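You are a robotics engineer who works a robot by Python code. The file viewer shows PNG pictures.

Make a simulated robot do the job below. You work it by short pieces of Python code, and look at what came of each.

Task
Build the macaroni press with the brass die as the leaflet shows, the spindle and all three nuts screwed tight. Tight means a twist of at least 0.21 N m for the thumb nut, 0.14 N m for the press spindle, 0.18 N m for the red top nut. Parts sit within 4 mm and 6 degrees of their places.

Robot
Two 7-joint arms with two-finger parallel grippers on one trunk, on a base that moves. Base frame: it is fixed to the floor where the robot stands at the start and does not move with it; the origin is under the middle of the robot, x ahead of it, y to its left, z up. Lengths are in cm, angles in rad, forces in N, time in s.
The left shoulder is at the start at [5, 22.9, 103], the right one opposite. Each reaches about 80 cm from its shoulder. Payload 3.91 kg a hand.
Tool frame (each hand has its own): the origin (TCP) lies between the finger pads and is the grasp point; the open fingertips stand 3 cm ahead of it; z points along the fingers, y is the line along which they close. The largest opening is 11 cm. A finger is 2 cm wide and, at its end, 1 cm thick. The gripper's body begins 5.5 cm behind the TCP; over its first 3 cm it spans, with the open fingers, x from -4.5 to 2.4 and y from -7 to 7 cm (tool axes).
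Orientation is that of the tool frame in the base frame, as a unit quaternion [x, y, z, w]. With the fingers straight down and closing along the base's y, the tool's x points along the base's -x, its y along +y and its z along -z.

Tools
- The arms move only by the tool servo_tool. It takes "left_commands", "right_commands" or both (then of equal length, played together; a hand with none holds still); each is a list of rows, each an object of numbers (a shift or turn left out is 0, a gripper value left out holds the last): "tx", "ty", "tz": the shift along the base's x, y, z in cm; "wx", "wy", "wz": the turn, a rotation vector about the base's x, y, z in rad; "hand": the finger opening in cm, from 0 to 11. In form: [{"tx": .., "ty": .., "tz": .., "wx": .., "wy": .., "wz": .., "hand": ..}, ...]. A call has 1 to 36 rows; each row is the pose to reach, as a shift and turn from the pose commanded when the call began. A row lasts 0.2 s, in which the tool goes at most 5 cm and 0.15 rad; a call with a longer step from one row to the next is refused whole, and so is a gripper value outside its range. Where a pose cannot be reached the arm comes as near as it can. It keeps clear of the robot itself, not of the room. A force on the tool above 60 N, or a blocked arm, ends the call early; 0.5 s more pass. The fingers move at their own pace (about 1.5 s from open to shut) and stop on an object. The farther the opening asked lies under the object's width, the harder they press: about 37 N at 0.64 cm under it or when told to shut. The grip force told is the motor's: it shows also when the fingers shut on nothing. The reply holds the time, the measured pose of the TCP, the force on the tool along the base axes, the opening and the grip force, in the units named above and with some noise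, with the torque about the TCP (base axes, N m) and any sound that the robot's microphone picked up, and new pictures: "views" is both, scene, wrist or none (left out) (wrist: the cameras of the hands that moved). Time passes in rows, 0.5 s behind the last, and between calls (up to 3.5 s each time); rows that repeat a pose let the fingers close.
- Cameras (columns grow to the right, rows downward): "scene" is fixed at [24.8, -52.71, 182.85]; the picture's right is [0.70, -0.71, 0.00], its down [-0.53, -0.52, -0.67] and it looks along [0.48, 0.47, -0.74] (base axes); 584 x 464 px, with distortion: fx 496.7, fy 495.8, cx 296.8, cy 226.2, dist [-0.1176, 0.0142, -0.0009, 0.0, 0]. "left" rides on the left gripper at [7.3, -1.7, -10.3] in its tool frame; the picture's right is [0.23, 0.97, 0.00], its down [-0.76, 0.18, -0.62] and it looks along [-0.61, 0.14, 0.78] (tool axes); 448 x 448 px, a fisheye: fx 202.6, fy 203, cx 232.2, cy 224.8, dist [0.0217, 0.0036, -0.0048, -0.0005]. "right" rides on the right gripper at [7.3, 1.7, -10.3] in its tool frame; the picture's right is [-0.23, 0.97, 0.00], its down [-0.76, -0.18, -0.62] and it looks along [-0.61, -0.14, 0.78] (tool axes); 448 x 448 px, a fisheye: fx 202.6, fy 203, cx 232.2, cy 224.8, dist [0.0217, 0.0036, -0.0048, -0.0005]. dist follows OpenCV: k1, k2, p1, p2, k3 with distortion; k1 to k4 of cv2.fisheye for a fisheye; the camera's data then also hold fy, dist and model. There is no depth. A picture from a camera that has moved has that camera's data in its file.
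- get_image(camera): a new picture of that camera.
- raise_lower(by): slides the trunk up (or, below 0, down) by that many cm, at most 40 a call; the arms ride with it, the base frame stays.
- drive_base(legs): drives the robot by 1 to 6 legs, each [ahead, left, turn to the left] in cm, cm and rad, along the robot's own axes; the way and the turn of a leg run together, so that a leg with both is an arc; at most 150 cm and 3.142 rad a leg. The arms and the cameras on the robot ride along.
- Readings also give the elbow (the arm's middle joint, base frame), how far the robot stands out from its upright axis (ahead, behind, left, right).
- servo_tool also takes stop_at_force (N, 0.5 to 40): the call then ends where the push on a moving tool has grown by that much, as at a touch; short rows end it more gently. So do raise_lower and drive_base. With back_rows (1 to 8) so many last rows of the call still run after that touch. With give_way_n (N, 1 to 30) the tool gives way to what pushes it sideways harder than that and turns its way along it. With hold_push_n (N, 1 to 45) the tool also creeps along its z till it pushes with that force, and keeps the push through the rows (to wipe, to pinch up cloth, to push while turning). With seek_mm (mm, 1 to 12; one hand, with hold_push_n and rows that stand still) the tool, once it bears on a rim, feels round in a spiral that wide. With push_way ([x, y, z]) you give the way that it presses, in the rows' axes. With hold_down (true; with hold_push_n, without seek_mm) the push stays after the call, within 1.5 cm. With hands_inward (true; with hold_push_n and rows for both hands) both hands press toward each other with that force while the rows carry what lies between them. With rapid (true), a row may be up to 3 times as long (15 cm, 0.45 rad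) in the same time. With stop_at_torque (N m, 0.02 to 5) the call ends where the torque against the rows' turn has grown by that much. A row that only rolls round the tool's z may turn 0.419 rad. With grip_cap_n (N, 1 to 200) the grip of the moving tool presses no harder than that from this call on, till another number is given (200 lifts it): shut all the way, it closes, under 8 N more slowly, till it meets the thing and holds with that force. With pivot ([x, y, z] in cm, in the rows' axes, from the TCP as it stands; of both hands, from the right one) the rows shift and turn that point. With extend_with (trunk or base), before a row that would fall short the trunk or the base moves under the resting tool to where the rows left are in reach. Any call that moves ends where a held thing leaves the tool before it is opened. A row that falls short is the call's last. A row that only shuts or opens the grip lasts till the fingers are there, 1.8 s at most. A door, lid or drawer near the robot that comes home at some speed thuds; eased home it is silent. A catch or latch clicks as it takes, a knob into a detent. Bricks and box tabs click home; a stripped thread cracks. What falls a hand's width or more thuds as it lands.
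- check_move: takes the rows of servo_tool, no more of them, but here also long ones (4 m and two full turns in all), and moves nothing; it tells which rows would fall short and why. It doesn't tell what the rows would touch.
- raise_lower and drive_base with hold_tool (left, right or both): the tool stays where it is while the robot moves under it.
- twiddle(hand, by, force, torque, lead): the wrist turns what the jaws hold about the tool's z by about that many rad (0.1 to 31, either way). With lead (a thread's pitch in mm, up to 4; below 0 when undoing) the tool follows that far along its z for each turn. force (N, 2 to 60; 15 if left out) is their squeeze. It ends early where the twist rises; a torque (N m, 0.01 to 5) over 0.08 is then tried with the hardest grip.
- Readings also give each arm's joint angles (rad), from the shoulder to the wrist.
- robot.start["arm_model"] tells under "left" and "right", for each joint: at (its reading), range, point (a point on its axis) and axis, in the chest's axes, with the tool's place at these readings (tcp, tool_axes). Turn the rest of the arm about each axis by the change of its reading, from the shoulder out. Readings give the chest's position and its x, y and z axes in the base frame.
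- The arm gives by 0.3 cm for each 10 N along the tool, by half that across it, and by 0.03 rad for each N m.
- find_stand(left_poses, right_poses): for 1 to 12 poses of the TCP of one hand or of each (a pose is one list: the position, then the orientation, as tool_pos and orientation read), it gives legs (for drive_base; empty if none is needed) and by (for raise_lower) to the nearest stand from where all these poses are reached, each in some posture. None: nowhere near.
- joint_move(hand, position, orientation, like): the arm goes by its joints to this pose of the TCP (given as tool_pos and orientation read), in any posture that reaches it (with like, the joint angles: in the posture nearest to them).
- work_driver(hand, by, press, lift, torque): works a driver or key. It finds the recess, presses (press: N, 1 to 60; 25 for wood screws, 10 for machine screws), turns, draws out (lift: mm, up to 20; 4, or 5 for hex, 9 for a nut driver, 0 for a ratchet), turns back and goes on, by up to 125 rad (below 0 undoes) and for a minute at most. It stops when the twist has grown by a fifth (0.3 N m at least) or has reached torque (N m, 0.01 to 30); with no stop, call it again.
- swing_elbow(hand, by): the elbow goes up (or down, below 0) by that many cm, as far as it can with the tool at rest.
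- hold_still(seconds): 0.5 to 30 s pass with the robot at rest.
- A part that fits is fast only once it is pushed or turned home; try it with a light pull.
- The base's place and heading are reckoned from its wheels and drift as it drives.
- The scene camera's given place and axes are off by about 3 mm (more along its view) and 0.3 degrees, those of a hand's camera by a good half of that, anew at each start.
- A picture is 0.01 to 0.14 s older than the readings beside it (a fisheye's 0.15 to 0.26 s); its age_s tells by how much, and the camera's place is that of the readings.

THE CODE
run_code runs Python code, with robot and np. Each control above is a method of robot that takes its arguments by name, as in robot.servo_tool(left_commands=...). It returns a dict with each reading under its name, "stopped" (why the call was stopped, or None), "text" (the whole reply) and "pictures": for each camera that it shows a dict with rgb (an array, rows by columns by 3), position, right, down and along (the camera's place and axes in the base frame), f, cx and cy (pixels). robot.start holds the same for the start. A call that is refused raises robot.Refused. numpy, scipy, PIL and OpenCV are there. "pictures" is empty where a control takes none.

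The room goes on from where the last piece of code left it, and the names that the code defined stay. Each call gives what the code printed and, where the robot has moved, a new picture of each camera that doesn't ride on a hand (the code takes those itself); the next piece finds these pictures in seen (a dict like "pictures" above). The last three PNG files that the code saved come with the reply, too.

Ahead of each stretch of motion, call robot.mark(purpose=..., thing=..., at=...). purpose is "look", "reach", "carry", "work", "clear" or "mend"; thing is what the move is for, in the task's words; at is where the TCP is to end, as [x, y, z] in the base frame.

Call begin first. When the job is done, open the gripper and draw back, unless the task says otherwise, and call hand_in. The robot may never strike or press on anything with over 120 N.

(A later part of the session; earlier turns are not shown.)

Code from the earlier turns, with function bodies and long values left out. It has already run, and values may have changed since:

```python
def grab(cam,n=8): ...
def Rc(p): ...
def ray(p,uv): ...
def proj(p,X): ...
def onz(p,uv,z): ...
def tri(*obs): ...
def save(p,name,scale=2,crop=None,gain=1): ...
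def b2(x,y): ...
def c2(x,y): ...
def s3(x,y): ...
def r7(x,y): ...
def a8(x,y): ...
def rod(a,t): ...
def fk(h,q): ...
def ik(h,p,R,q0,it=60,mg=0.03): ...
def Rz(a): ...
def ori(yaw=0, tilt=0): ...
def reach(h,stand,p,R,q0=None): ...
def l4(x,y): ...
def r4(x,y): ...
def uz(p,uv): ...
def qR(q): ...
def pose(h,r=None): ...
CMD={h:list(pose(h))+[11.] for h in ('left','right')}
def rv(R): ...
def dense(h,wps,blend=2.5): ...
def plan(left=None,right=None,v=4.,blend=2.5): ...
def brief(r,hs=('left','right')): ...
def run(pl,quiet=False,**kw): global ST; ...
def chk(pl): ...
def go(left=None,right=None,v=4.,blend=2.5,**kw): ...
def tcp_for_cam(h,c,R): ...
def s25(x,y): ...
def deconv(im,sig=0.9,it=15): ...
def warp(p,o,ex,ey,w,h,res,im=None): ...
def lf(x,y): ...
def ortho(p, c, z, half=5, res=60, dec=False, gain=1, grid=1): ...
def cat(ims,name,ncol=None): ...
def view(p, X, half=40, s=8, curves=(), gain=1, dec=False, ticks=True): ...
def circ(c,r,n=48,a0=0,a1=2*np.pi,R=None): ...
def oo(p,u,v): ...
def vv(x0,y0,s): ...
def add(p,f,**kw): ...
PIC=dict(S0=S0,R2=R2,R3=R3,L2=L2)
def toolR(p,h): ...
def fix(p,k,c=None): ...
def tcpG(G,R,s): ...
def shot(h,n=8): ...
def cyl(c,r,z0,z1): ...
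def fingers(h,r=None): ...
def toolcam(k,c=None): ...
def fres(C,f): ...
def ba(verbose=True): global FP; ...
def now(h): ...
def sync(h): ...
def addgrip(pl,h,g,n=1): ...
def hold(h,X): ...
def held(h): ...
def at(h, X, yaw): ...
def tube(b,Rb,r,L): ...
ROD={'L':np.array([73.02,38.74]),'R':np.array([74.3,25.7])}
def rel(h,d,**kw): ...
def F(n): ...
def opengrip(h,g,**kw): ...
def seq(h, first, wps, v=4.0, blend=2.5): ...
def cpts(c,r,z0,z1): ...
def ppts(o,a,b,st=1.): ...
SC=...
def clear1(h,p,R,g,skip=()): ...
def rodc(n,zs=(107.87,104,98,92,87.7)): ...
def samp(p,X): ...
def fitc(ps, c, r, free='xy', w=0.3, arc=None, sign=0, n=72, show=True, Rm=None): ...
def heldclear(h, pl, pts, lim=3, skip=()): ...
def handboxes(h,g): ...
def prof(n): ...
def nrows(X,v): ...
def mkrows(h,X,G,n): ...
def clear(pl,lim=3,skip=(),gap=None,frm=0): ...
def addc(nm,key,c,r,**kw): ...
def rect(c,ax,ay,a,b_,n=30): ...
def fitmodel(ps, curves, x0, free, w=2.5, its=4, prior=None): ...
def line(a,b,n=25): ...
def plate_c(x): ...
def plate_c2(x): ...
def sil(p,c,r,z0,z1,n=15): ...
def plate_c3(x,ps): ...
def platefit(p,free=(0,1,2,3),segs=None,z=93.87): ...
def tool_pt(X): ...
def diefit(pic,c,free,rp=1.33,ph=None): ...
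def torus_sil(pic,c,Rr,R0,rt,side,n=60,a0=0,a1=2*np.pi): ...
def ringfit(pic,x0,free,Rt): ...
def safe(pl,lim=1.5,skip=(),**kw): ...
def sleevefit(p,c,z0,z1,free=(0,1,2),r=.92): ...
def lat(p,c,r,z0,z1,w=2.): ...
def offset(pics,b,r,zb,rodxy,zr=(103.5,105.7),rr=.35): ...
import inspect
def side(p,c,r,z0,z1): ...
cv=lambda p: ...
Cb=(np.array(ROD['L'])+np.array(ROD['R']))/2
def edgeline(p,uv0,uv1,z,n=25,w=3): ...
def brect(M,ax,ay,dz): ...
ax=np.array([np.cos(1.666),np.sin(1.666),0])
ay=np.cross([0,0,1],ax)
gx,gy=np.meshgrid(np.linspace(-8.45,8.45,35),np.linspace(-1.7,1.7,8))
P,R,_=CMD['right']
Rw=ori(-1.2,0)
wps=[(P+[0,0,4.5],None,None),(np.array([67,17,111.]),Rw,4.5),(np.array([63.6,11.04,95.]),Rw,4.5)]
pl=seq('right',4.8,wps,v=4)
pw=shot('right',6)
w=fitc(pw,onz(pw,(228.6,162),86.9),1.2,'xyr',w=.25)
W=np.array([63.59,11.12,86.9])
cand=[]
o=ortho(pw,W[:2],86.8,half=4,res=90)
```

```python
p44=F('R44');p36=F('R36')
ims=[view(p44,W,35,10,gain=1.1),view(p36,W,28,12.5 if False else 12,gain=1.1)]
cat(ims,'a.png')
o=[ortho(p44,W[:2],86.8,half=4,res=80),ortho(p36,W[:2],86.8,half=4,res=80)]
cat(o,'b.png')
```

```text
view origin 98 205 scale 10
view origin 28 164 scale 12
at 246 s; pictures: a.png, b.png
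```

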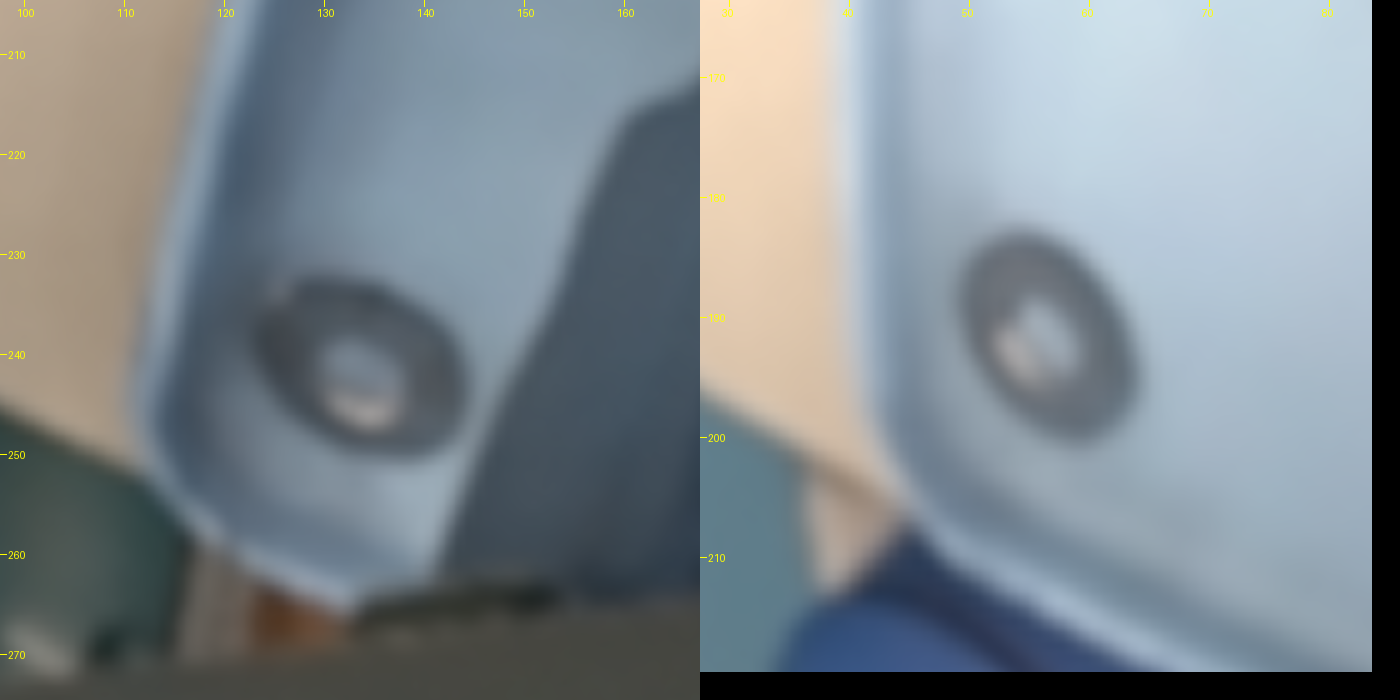

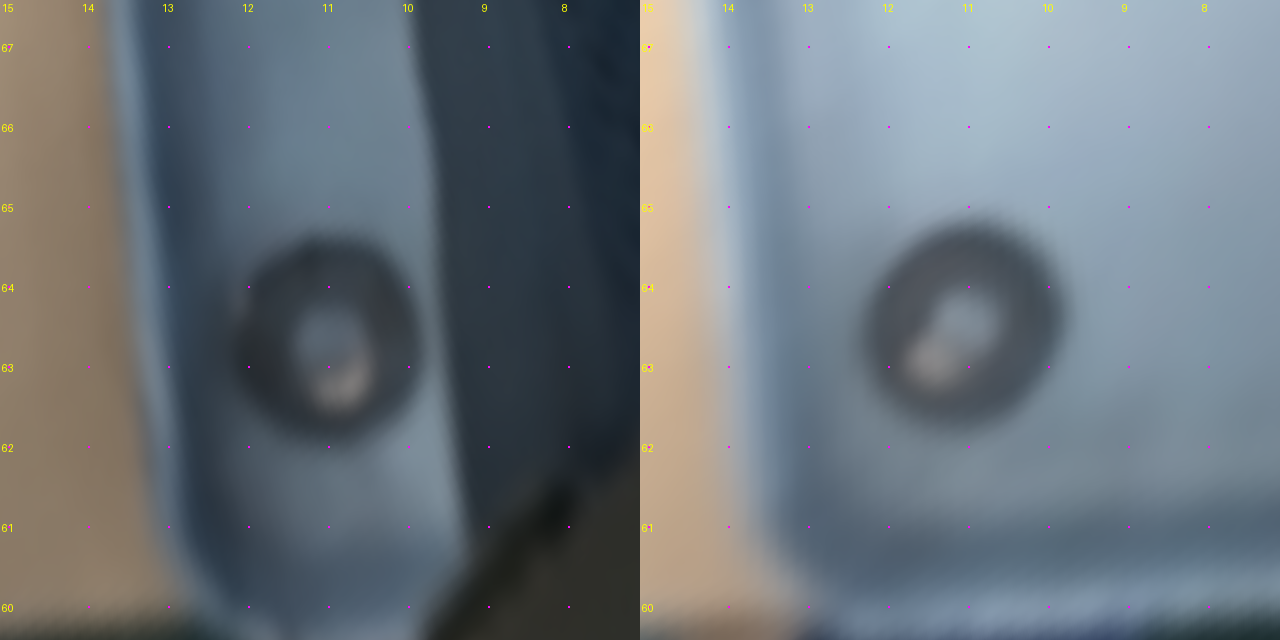

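```python
sync('right')
w=fitc(pw,[63.59,11.15,86.98],1.18,'xyr',w=.2)
Wc=w[:3]; Rw=ori(-.785,0)
G=np.r_[Wc[:2],0]-0.68*Rw[:,0]; G[2]=89.64; print(G)
def foot(G,R,gap,z):
    out=[]
    for s in (1,-1):
        c=[G+sx*R[:,0]+s*y*R[:,1] for sx,y in ((1,gap/2),(1,gap/2+1),(-1,gap/2+1),(-1,gap/2),(1,gap/2))]
        q=np.vstack([np.linspace(c[i],c[i+1],12) for i in range(4)]); q[:,2]=z; out.append(q)
    return out
a=view(pw,Wc,40,10,curves=foot(G,Rw,2.75,87.7)); b=view(pw,Wc,40,10,curves=foot(G,Rw,2.75,86.7))
cat([a,b],'a.png')
pl=plan(right=[(G+[0,0,1.6],Rw,2.75)],v=2)
safe(pl,lim=.5,skip=('table',))
```

```text
circle [63.587, 11.142, 86.98, 1.171] n 72 mad 0.019
[64.07 10.66 89.64]
view origin 189 123 scale 10
view origin 189 123 scale 10
right clearances {}
9 rows: every row is in reach
at 246 s; pictures: scene, a.png
```

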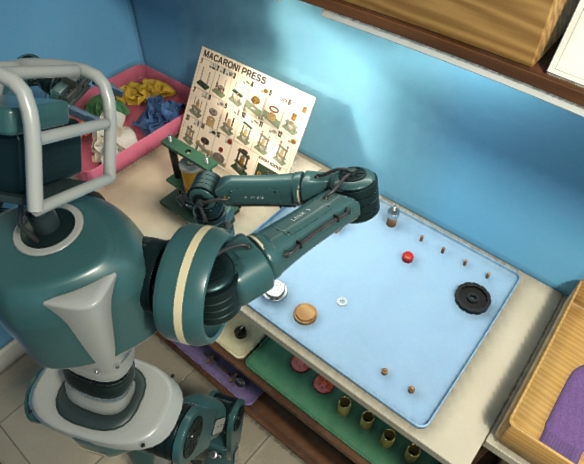

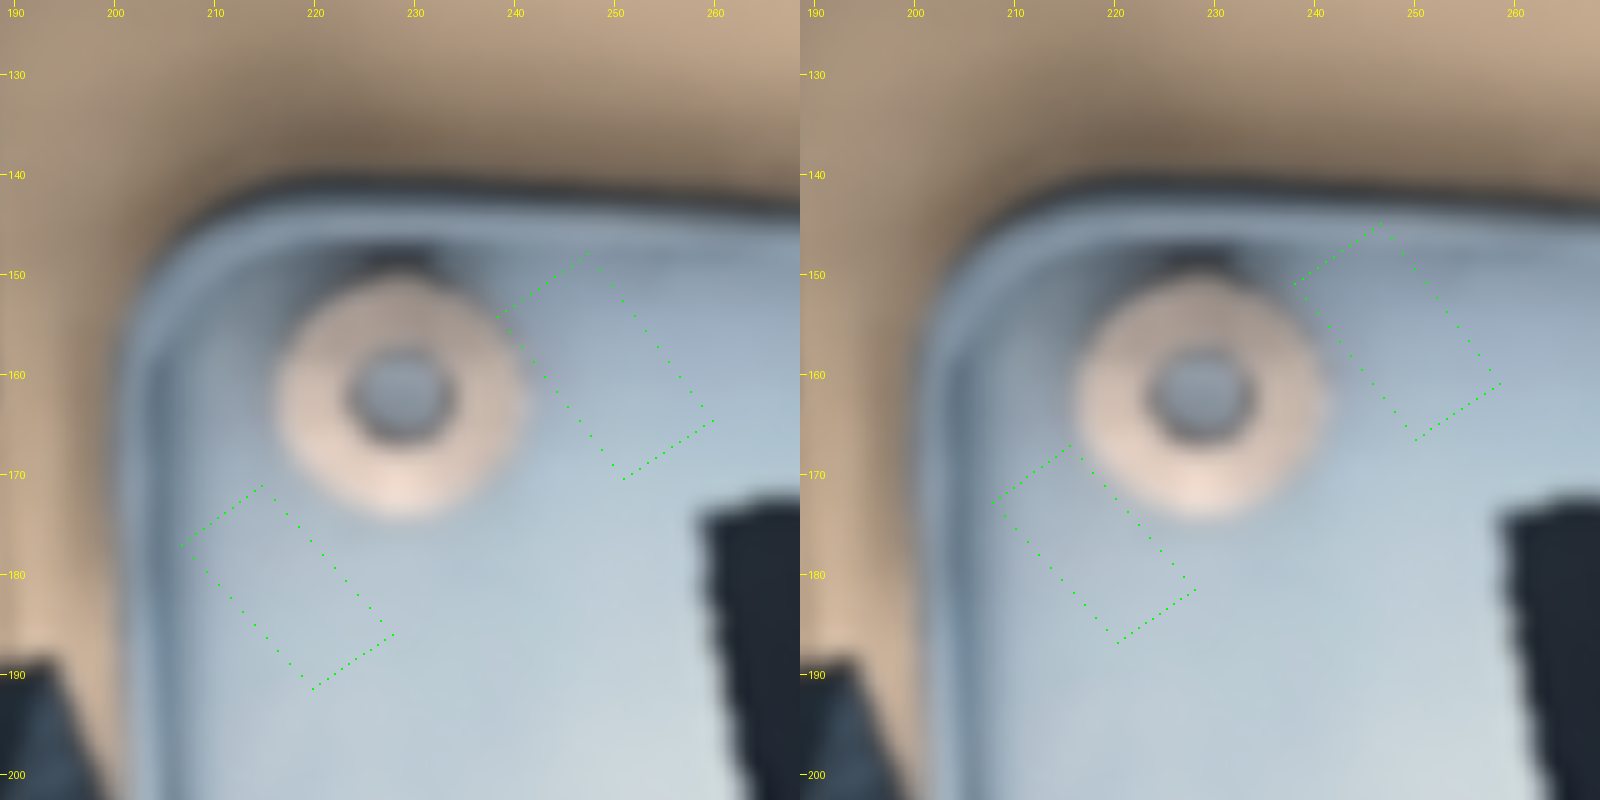

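```python
Rw=ori(-.83,0)
G=np.r_[Wc[:2],0]-0.68*Rw[:,0]; G[2]=89.64
r=run(plan(right=[(G+[0,0,1.4],Rw,2.75)],v=2))
pw2=shot('right',6); sync('right'); P,R=now('right')
w=fitc(pw2,Wc,1.18,'xyr',w=.25); print(R.T@(w[:3]-P))
a=view(pw2,Wc,45,9,curves=foot(P,R,2.75,87.7)); b=view(pw2,Wc,45,9,curves=foot(P,R,2.75,P[2]-2.95)+[circ(w[:3],w[3])])
cat([a,b],'a.png')
```

```text
right [63.94, 10.82, 90.89] [0.4, 0.916, -0.002, 0.0] F [0.0, -1.1, -0.1] T [0.02, -0.01, 0.01] gap 2.79 0.1 q [1.508, 0.656, -1.932, 2.203, -1.854, 1.285, -0.161] elb [78.21, -14.07, 119.03]
t 247.4 chest [30.96, 4.09, 121.24] stopped: None ["right joints allow a turn about the tool's z of: [3.316, -2.967]", 'stops so far: 1']
circle [63.639, 11.005, 86.98, 1.166] n 72 mad 0.015
[ 0.65 -0.07  3.97]
view origin 181 132 scale 9
view origin 181 132 scale 9
at 247 s; pictures: scene, a.png
```

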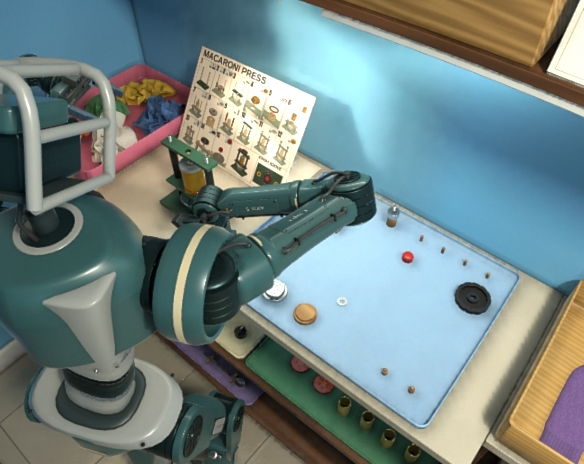

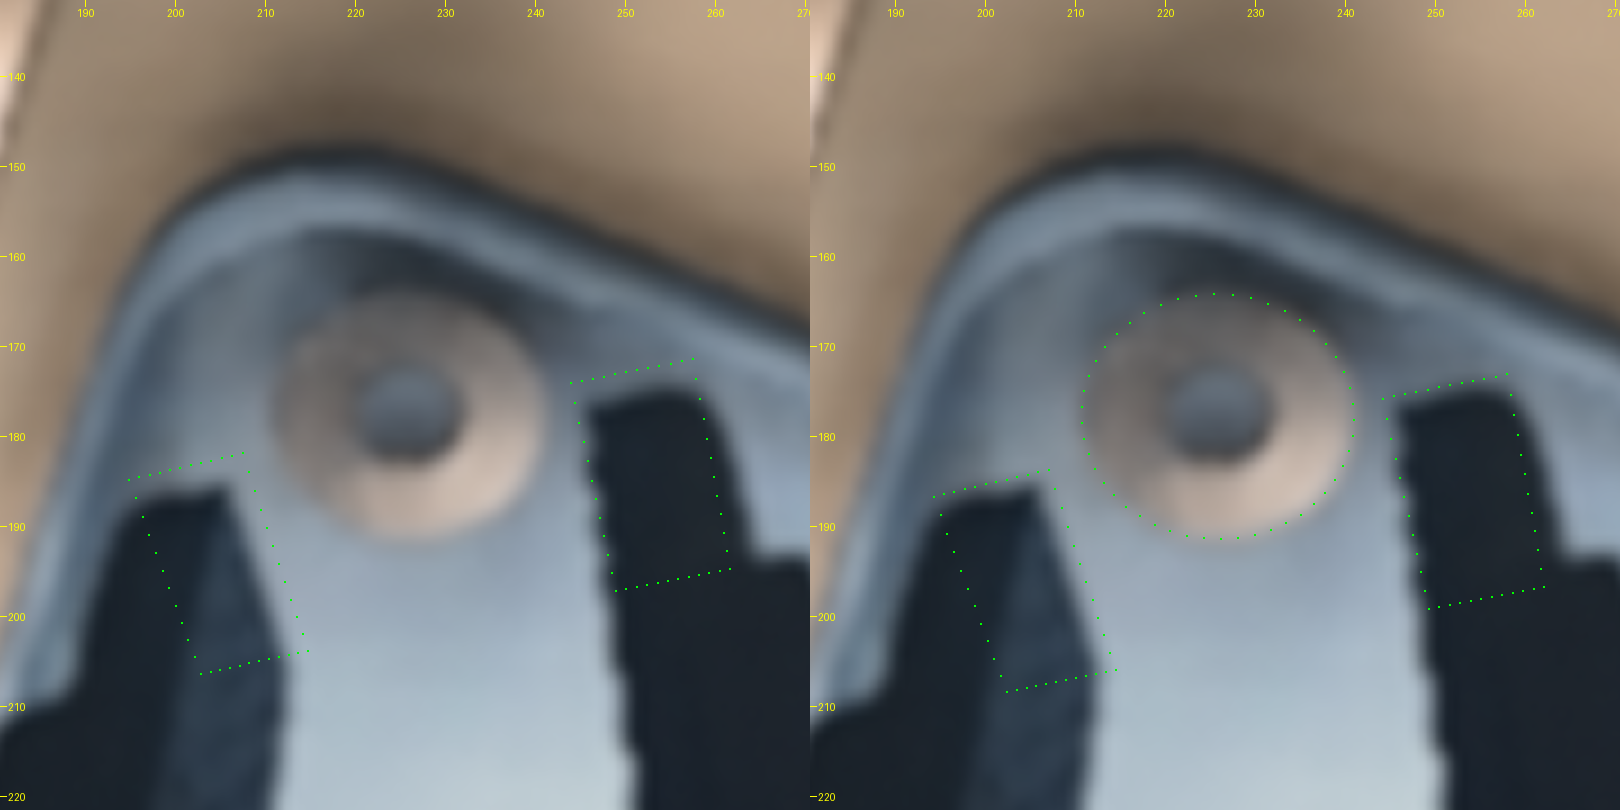

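```python
d=.04*R[:,0]-.02*R[:,1]; d[2]=0
r=run(plan(right=[rel('right',d+[0,0,-.5]),rel('right',d+[0,0,-1.7])],v=.4,blend=0),stop_at_force=4)
print(now('right')[0], CMD['right'][0])
```

```text
right [63.9, 10.93, 90.49] [0.403, 0.915, -0.001, 0.0] F [-0.2, 0.5, 1.0] T [0.01, -0.02, 0.01] gap 2.79 0.0 q [1.499, 0.651, -1.934, 2.199, -1.864, 1.283, -0.155] elb [78.18, -13.83, 118.73]
t 248.7 chest [30.95, 4.09, 121.23] stopped: stopped in row 4 (right hand): the force on the tool changed by as much as was asked; the commanded pose now lies on the row's line, as far along as the tool got ["right joints allow a turn about the tool's z of: [3.316, -2.967]", 'stops so far: 1', "stopped in row 4 (right hand): the force on the tool changed by as much as was asked; the commanded pose now lies on the row's line, as far along as the tool got"]
[63.99 10.8  90.63] [63.9  10.93 90.49]
at 249 s; pictures: scene
```

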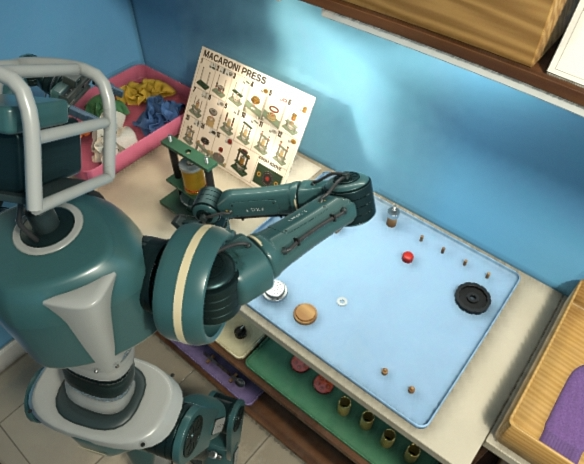

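```python
pw3=shot('right',8); P,R=now('right')
w=fitc(pw3,w[:3],1.18,'xyr',w=.25); print(R.T@(w[:3]-P))
b=view(pw3,w[:3],45,12,curves=foot(P,R,2.79,P[2]-2.95)+[circ(w[:3],w[3])],gain=1.5)
b.save('a.png')
print(r['text'])
```

```text
circle [63.619, 11.126, 86.98, 1.166] n 72 mad 0.014
[ 0.51 -0.04  3.65]
view origin 182 137 scale 12
time_s: 248.7
left_tool_pos: [63.97, 53.28, 114.89]
left_orientation: [0.405, 0.724, -0.274, 0.487]
left_wrist_force: [0.2, -0.4, 0.4]
left_ft_torque: [0.01, 0.01, 0.03]
left_finger_gap: 11.01
left_finger_force: 0.1
left_joint angles: [1.325, 0.913, -1.119, 1.183, 2.487, -1.452, -1.326]
left_elbow: [27.33, 56.71, 117.2]
right_tool_pos: [63.9, 10.93, 90.49]
right_orientation: [0.403, 0.915, -0.001, 0.0]
right_wrist_force: [-0.2, 0.5, 1.0]
right_ft_torque: [0.01, -0.02, 0.01]
right_finger_gap: 2.79
right_finger_force: 0.0
right_joint angles: [1.499, 0.651, -1.934, 2.199, -1.864, 1.283, -0.155]
right_elbow: [78.18, -13.83, 118.73]
right joints allow a turn about the tool's z of: [3.316, -2.967]
trunk travel left (down, up): [-43.3, 7.0]
robot x, y, heading: [31.25, 3.97, 0.556]
stands out: [61.2, 29.5, 53.1, 46.9]
chest position: [30.95, 4.09, 121.23]
chest axes: [[0.8485, 0.5291, 0.0001], [-0.5291, 0.8485, 0.0], [-0.0001, 0.0, 1.0]]
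stops so far: 1
stopped in row 4 (right hand): the force on the tool changed by as much as was asked; the commanded pose now lies on the row's line, as far along as the tool got
at 249 s; pictures: a.png
```

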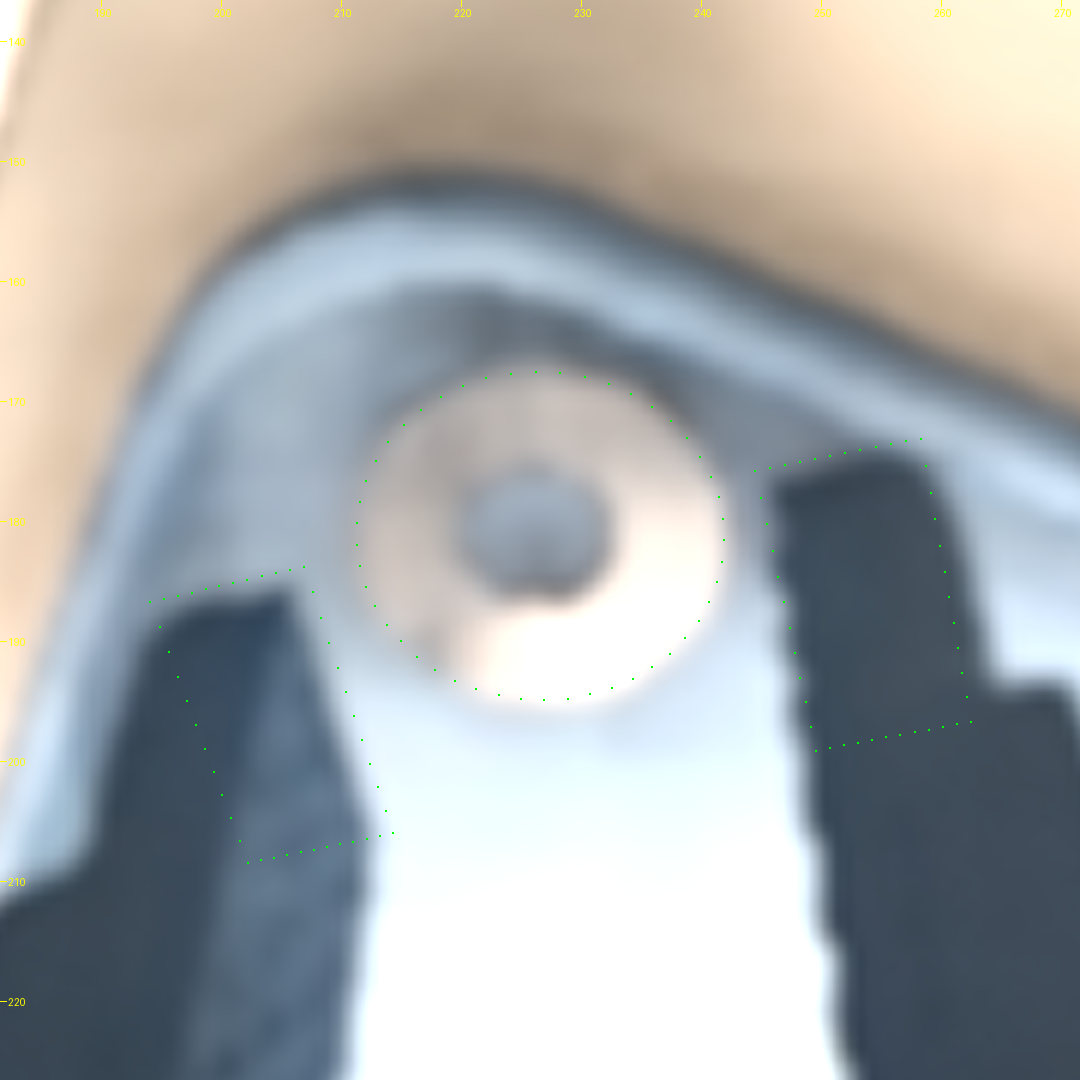

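```python
d=-.2*R[:,0]-.05*R[:,1]; d[2]=0
r=run(plan(right=[rel('right',d+[0,0,.05]),rel('right',d+[0,0,-1.3])],v=.35,blend=0),stop_at_force=4)
print(now('right')[0], CMD['right'][0])
pw3=shot('right',8); P,R=now('right')
w=fitc(pw3,w[:3],1.18,'xyr',w=.25); print(R.T@(w[:3]-P))
view(pw3,w[:3],45,9,curves=foot(P,R,2.79,P[2]-2.95)+[circ(w[:3],w[3])],gain=1.2).save('a.png')
```

```text
right [64.05, 10.62, 89.48] [0.403, 0.915, -0.002, 0.0] F [0.0, 0.3, 0.6] T [0.0, 0.0, 0.02] gap 2.79 0.1 q [1.477, 0.656, -1.95, 2.187, -1.894, 1.269, -0.161] elb [77.96, -14.13, 118.16]
t 250.7 chest [30.95, 4.08, 121.24] stopped: stopped in row 7 (right hand): the force on the tool changed by as much as was asked; the commanded pose now lies on the row's line, as far along as the tool got ["right joints allow a turn about the tool's z of: [3.316, -2.967]", 'stops so far: 1', "stopped in row 7 (right hand): the force on the tool changed by as much as was asked; the commanded pose now lies on the row's line, as far along as the tool got"]
[64.14 10.53 89.58] [64.05 10.62 89.48]
circle [63.627, 11.134, 86.98, 1.193] n 72 mad 0.013
[0.8  0.04 2.6 ]
view origin 181 139 scale 9
at 251 s; pictures: scene, a.png
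```

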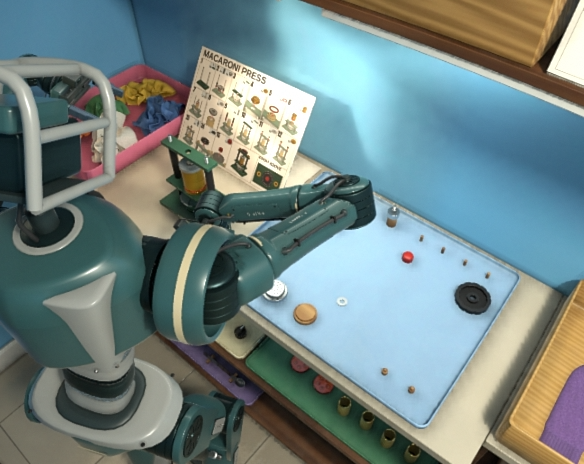

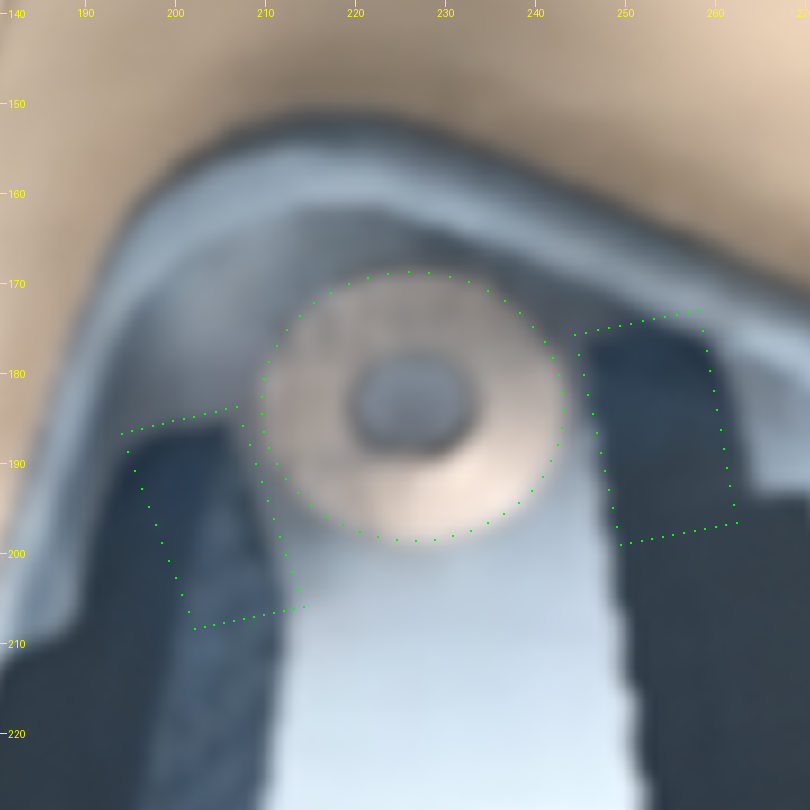

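```python
d=.14*R[:,0]; d[2]=.04
rows=[dict(tz=.04,hand=2.45),dict(tx=d[0],ty=d[1],tz=d[2]),dict(tx=d[0],ty=d[1],tz=d[2],hand=0)]
r=run({'right_commands':rows},grip_cap_n=20)
pw3=shot('right',8); P,R=now('right')
w=fitc(pw3,w[:3],1.18,'xyr',w=.25); print(R.T@(w[:3]-P))
view(pw3,w[:3],45,9,curves=foot(P,R,2.36,P[2]-2.95)+[circ(w[:3],w[3])],gain=1.2).save('a.png')
```

```text
right [63.85, 10.79, 89.51] [0.403, 0.915, -0.002, 0.0] F [0.0, -0.2, 0.1] T [0.04, -0.01, -0.02] gap 2.3 18.3 q [1.475, 0.649, -1.948, 2.187, -1.894, 1.271, -0.154] elb [78.21, -13.76, 118.08]
t 251.8 chest [30.96, 4.09, 121.24] stopped: None ["right joints allow a turn about the tool's z of: [3.316, -2.967]", 'stops so far: 1']
circle [63.473, 11.291, 86.98, 1.19] n 72 mad 0.018
[0.76 0.03 2.54]
view origin 181 140 scale 9
at 252 s; pictures: scene, a.png
```

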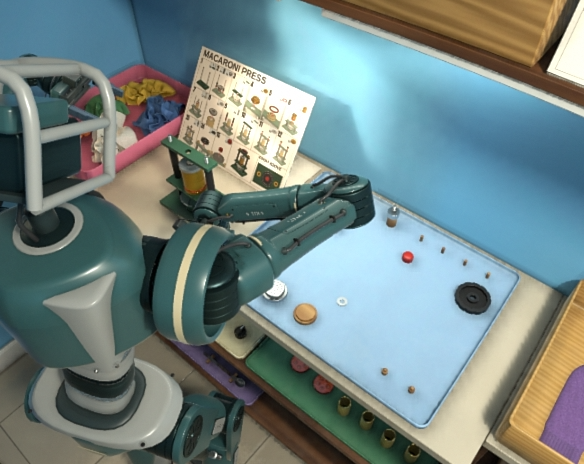

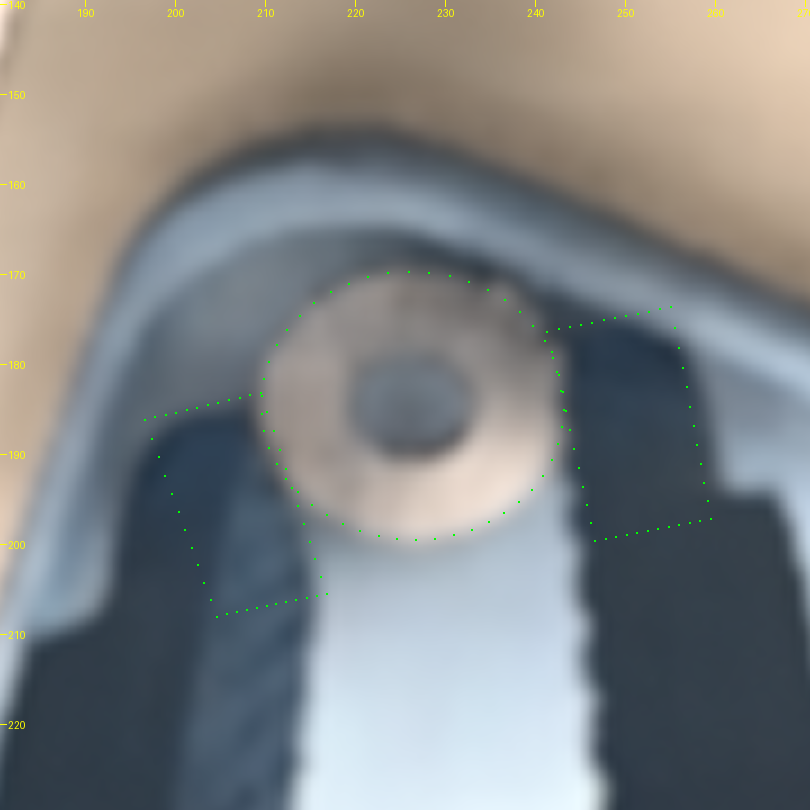

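```python
sync('right'); P,R=now('right')
WT=R.T@(w[:3]-P); WT[2]=2.58
Rp=ori(-.83,0)
Tg=np.r_[ROD['L'],108.9]-Rp@WT; print(Tg)
pl=plan(right=[(P+[0,0,4],None,None),(np.array([65.5,17,110.]),Rp,None),(Tg+[-2.5,-5,1.2],Rp,None),(Tg,Rp,None)],v=4)
safe(pl,lim=.5,gap=2.3,skip=('table',))
robot.mark(purpose='carry',thing='first washer',at=[float(v) for v in np.round(Tg-[0,0,2.6],2)])
r=run(pl)
pr=shot('right',6); pl_=shot('left',6)
sync('right'); P,R=now('right'); Ww=P+R@WT
w=fitc(pr,Ww,1.19,'xy',w=.2); print(Ww,R.T@(w[:3]-P))
a=view(pr,Ww,35,10,curves=[circ(w[:3],1.19),circ([*ROD['L'],107.85],.31)]); b=view(pl_,Ww,25,14).rotate(180)
cat([a,b],'a.png')
```

```text
[ 73.46  38.14 111.48]
right clearances {'rodL': (0.7, 'tip+', 14), 'bridge': (2.6, 'tip+', 14)}
14 rows: every row is in reach
right [73.35, 38.29, 111.55] [0.402, 0.916, 0.002, 0.002] F [0.0, -0.1, -0.2] T [-0.03, 0.03, -0.02] gap 2.3 17.5 q [1.772, -0.15, -1.613, 0.784, -1.382, 1.66, -0.82] elb [69.0, 8.54, 127.33]
t 255.0 chest [30.99, 4.02, 121.47] stopped: None ["right joints allow a turn about the tool's z of: [3.84, -2.094]", 'stops so far: 1']
circle [72.972, 38.637, 109.072, 1.19] n 69 mad 0.013
[ 72.98  38.66 109.07] [0.75 0.01 2.58]
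view origin 191 150 scale 10
view origin 206 121 scale 14
at 255 s; pictures: scene, a.png
```

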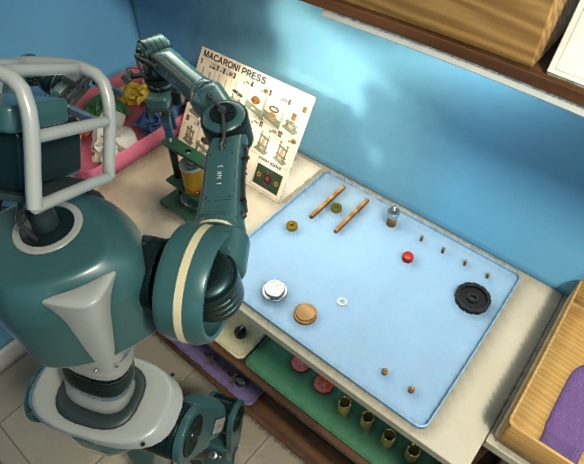

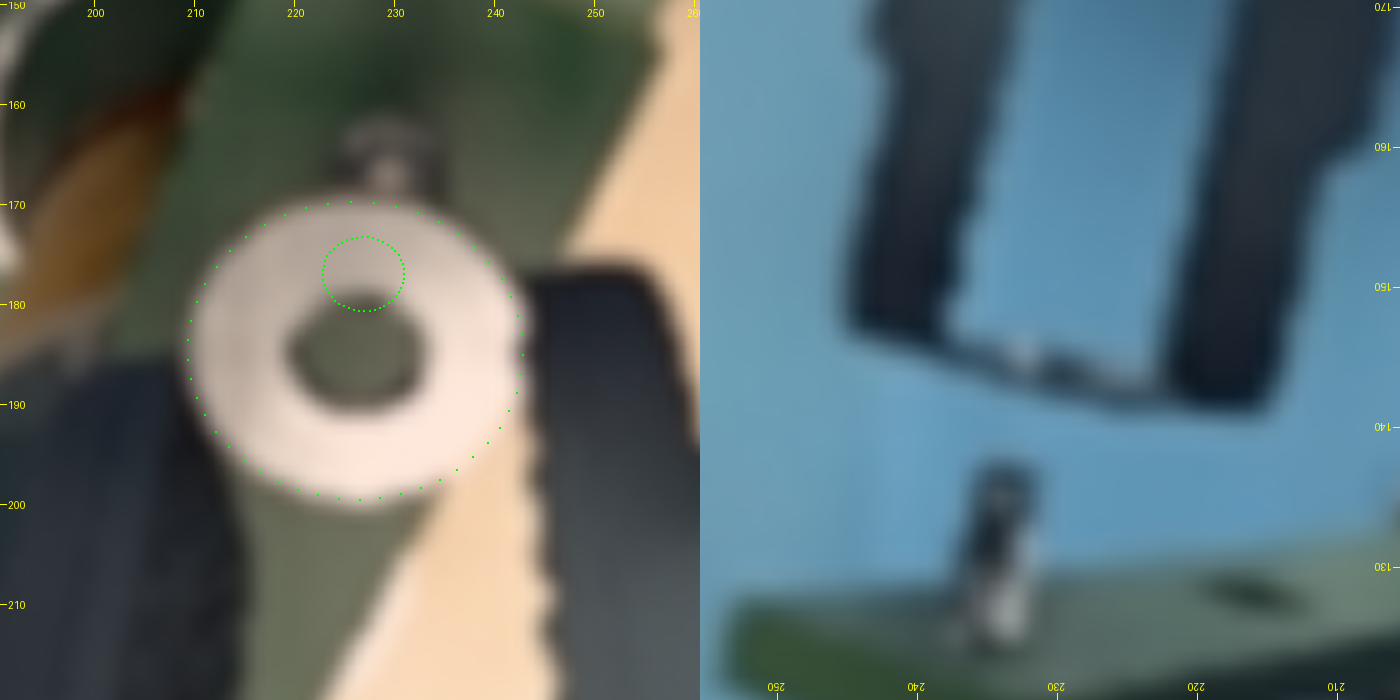

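```python
ZB=105.92
mh=fitc(pr,[*Cb,ZB],.76,'xy',w=.25)
def bmodel(c,z): return brect(np.r_[c,z],ax,ay,0)
cv=[circ([*ROD['L'],ZB],.49),circ([*ROD['L'],106.1],.37),circ([*ROD['L'],107.85],.31),circ([*Cb,ZB],.76)]
c4=[np.r_[Cb,ZB]+sx*8.44*ax+sy*1.68*ay for sx,sy in ((1,1),(1,-1),(-1,-1),(-1,1),(1,1))]
cv+= [np.linspace(c4[i],c4[i+1],40) for i in range(4)]
view(pr,np.r_[ROD['L'],106],45,12,curves=cv,gain=1.6).save('a.png')
```

```text
circle [73.878, 32.06, 105.92, 0.76] n 70 mad 0.103
view origin 182 123 scale 12
at 255 s; pictures: a.png
```

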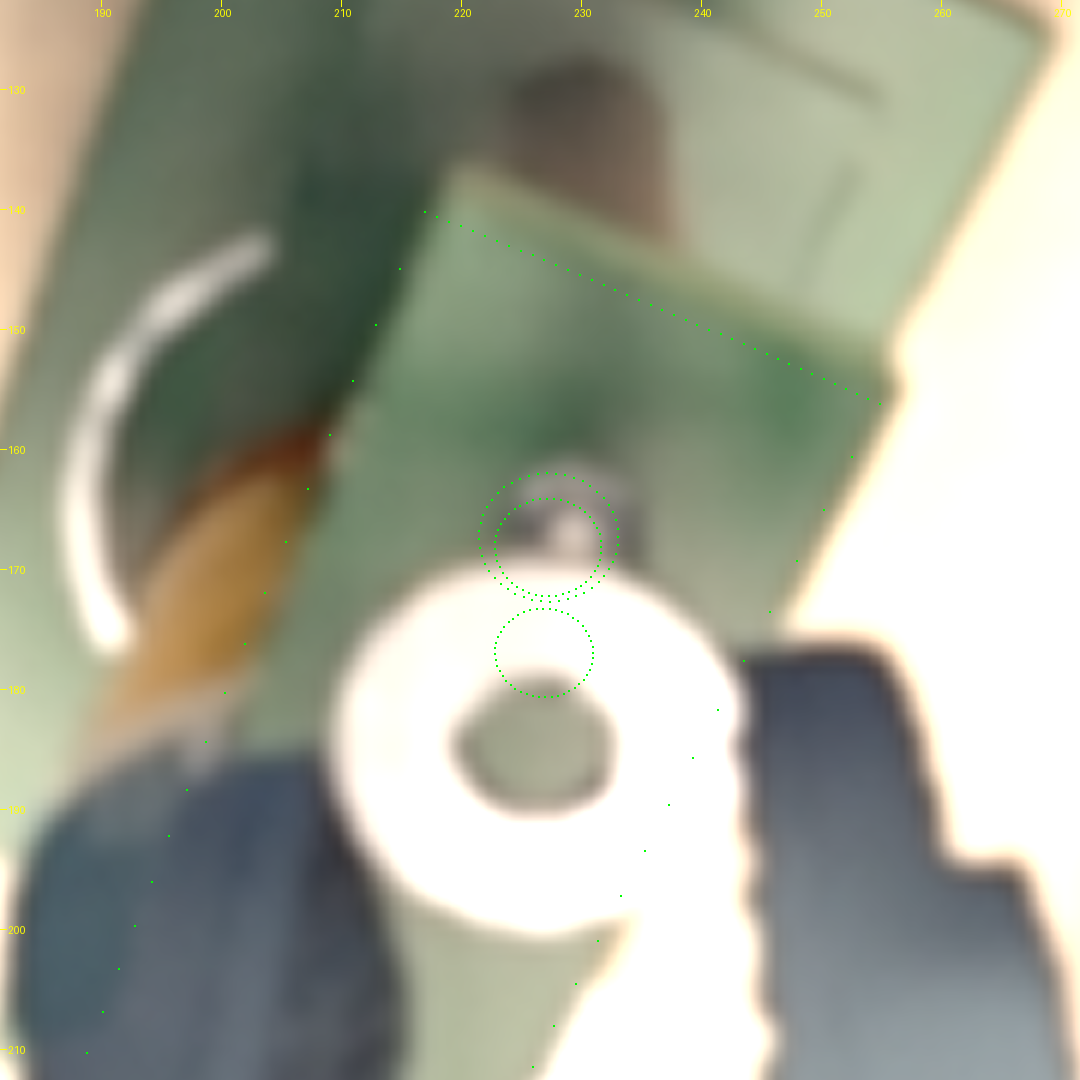

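```python
hc=onz(pr,(228.9,166.4),ZB); print('hole',hc,'washer',w[:3],'move',hc[:2]-w[:2])
cv=side(pl_,hc[:2],.32,106,107.85)+[circ(w[:3],1.18),circ(w[:3]-[0,0,.28],1.18)]+foot(P,R,2.36,P[2]-2.9)+foot(P,R,2.36,P[2]-1.5)
view(pl_,Ww-[0,0,.8],22,22,curves=cv,gain=1.4).rotate(180).save('a.png')
```

```text
hole [ 73.05  38.86 105.92] washer [ 72.97  38.64 109.07] move [0.08 0.22]
view origin 210 119 scale 22
at 255 s; pictures: a.png
```

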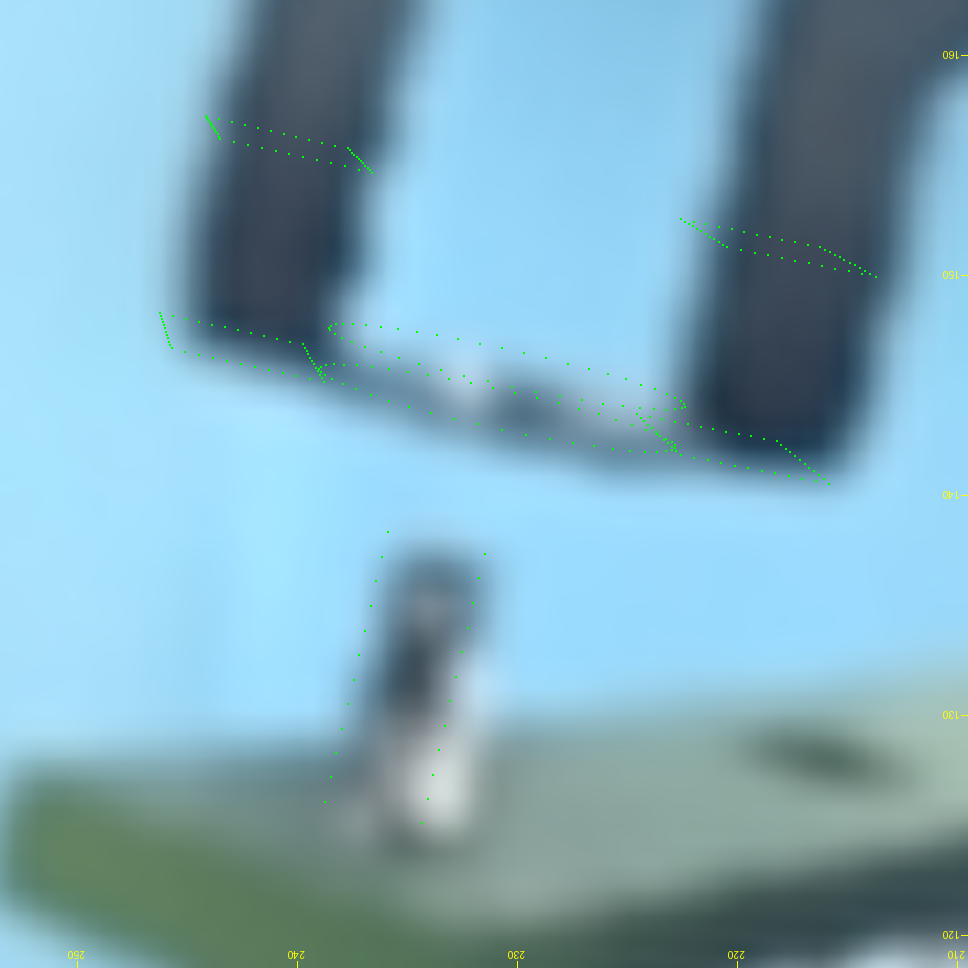

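```python
d=np.array([.07,.19,0])
r=run(plan(right=[rel('right',d+[0,0,-.5]),rel('right',d+[0,0,-1.85])],v=.45,blend=0),stop_at_force=3)
pr=shot('right',6); sync('right'); P,R=now('right'); Ww=P+R@WT
w=fitc(pr,Ww,1.19,'xy',w=.2); print(Ww,R.T@(w[:3]-P))
view(pr,Ww,30,14,curves=[circ(w[:3],1.19),circ([*w[:2],107.85],.31)]).save('a.png')
```

```text
right [73.39, 38.34, 110.6] [0.402, 0.916, 0.002, 0.002] F [0.4, -0.2, 0.2] T [-0.04, 0.04, 0.01] gap 2.31 18.7 q [1.758, -0.155, -1.621, 0.773, -1.391, 1.646, -0.827] elb [68.91, 8.9, 126.71]
t 256.5 chest [30.99, 4.01, 121.47] stopped: stopped in row 5 (right hand): the force on the tool changed by as much as was asked; the commanded pose now lies on the row's line, as far along as the tool got ["right joints allow a turn about the tool's z of: [3.84, -2.094]", 'stops so far: 1', "stopped in row 5 (right hand): the force on the tool changed by as much as was asked; the commanded pose now lies on the row's line, as far along as the tool got"]
circle [73.141, 38.805, 108.106, 1.19] n 68 mad 0.014
[ 73.16  38.82 108.11] [0.76 0.01 2.58]
view origin 196 155 scale 14
at 256 s; pictures: scene, a.png
```

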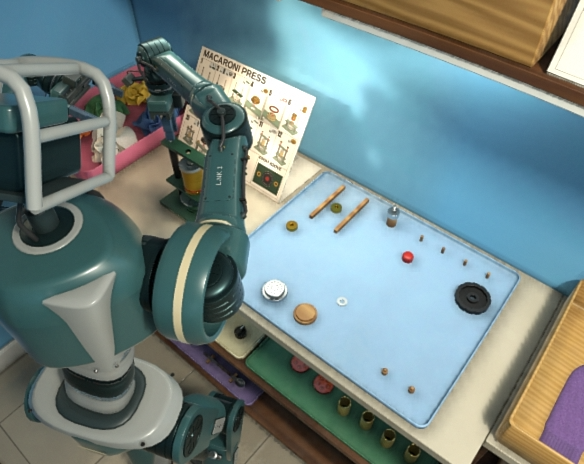

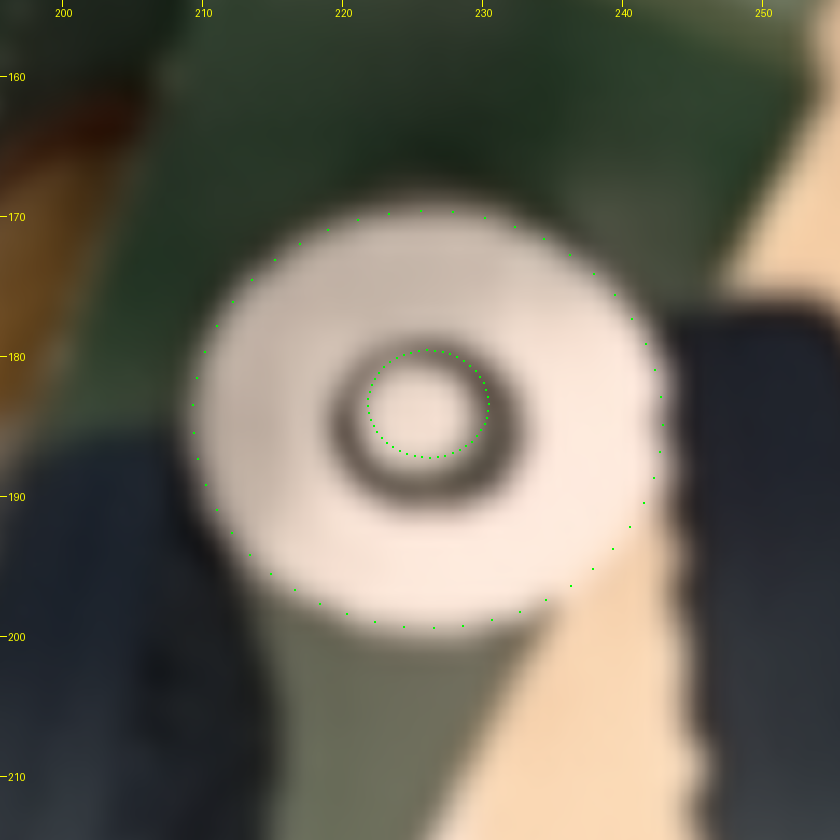

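```python
tp=onz(pr,(225.3,184.2),107.85); d=tp-w[:3]; d[2]=0; print(d, R.T@d)
r=run(plan(right=[rel('right',d*.9+[0,0,.05]),rel('right',d*.9+[0,0,-2.2])],v=.35,blend=0),stop_at_force=3.5)
pr=shot('right',6); sync('right'); P,R=now('right'); Ww=P+R@WT
w=fitc(pr,Ww,1.19,'xy',w=.2); print(Ww,R.T@(w[:3]-P))
view(pr,Ww,30,14,curves=[circ(w[:3],1.19),circ([*w[:2],107.85],.31)]).save('a.png')
```

```text
[-0.02 -0.08  0.  ] [-0.05 -0.07 -0.  ]
right [73.42, 38.42, 108.94] [0.402, 0.916, 0.002, 0.002] F [0.2, 1.2, 0.8] T [0.01, 0.01, -0.02] gap 2.31 18.0 q [1.73, -0.145, -1.634, 0.798, -1.403, 1.618, -0.813] elb [69.1, 8.39, 125.97]
t 258.8 chest [30.98, 4.02, 121.47] stopped: stopped in row 9 (right hand): the force on the tool changed by as much as was asked; the commanded pose now lies on the row's line, as far along as the tool got ["right joints allow a turn about the tool's z of: [3.84, -2.094]", 'stops so far: 1', "stopped in row 9 (right hand): the force on the tool changed by as much as was asked; the commanded pose now lies on the row's line, as far along as the tool got"]
circle [73.096, 38.664, 106.561, 1.19] n 70 mad 0.027
[ 73.1   38.72 106.56] [ 0.72 -0.    2.58]
view origin 196 155 scale 14
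at 259 s; pictures: scene, a.png
```

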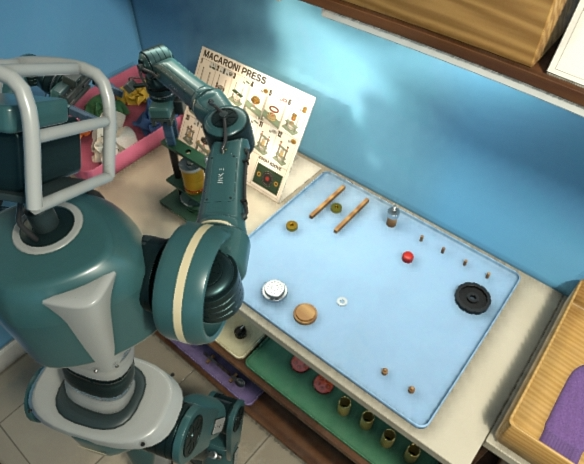

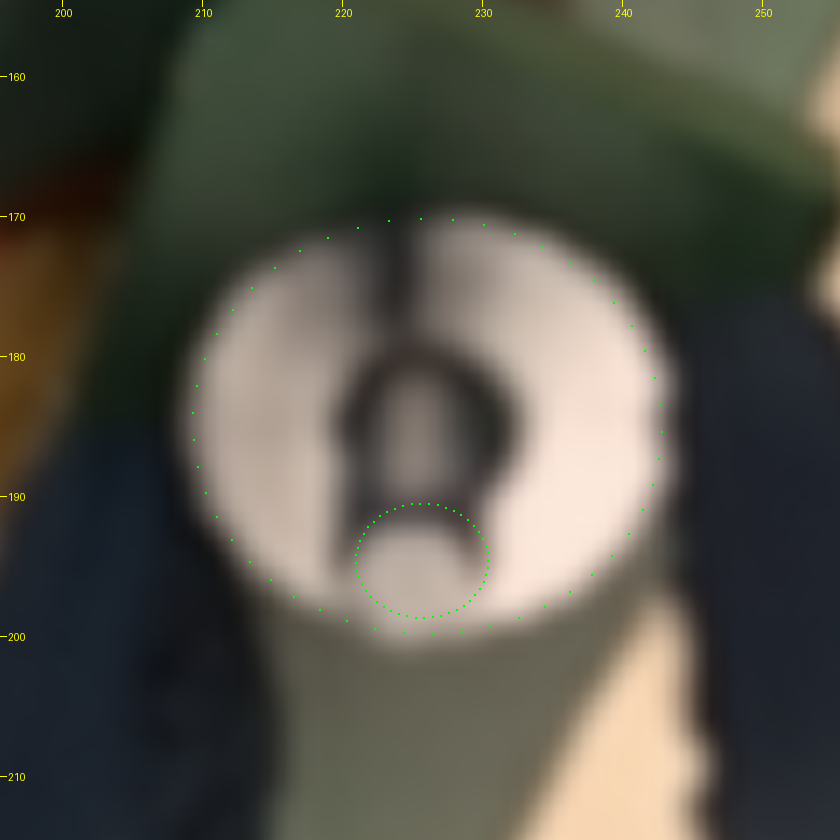

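```python
pl_=shot('left',8)
view(pl_,np.r_[ROD['L'],106.3],22,22,gain=1.4,curves=[circ([*ROD['L'],ZB],1.18)]).rotate(180).save('a.png')
```

```text
view origin 213 105 scale 22
at 259 s; pictures: a.png
```

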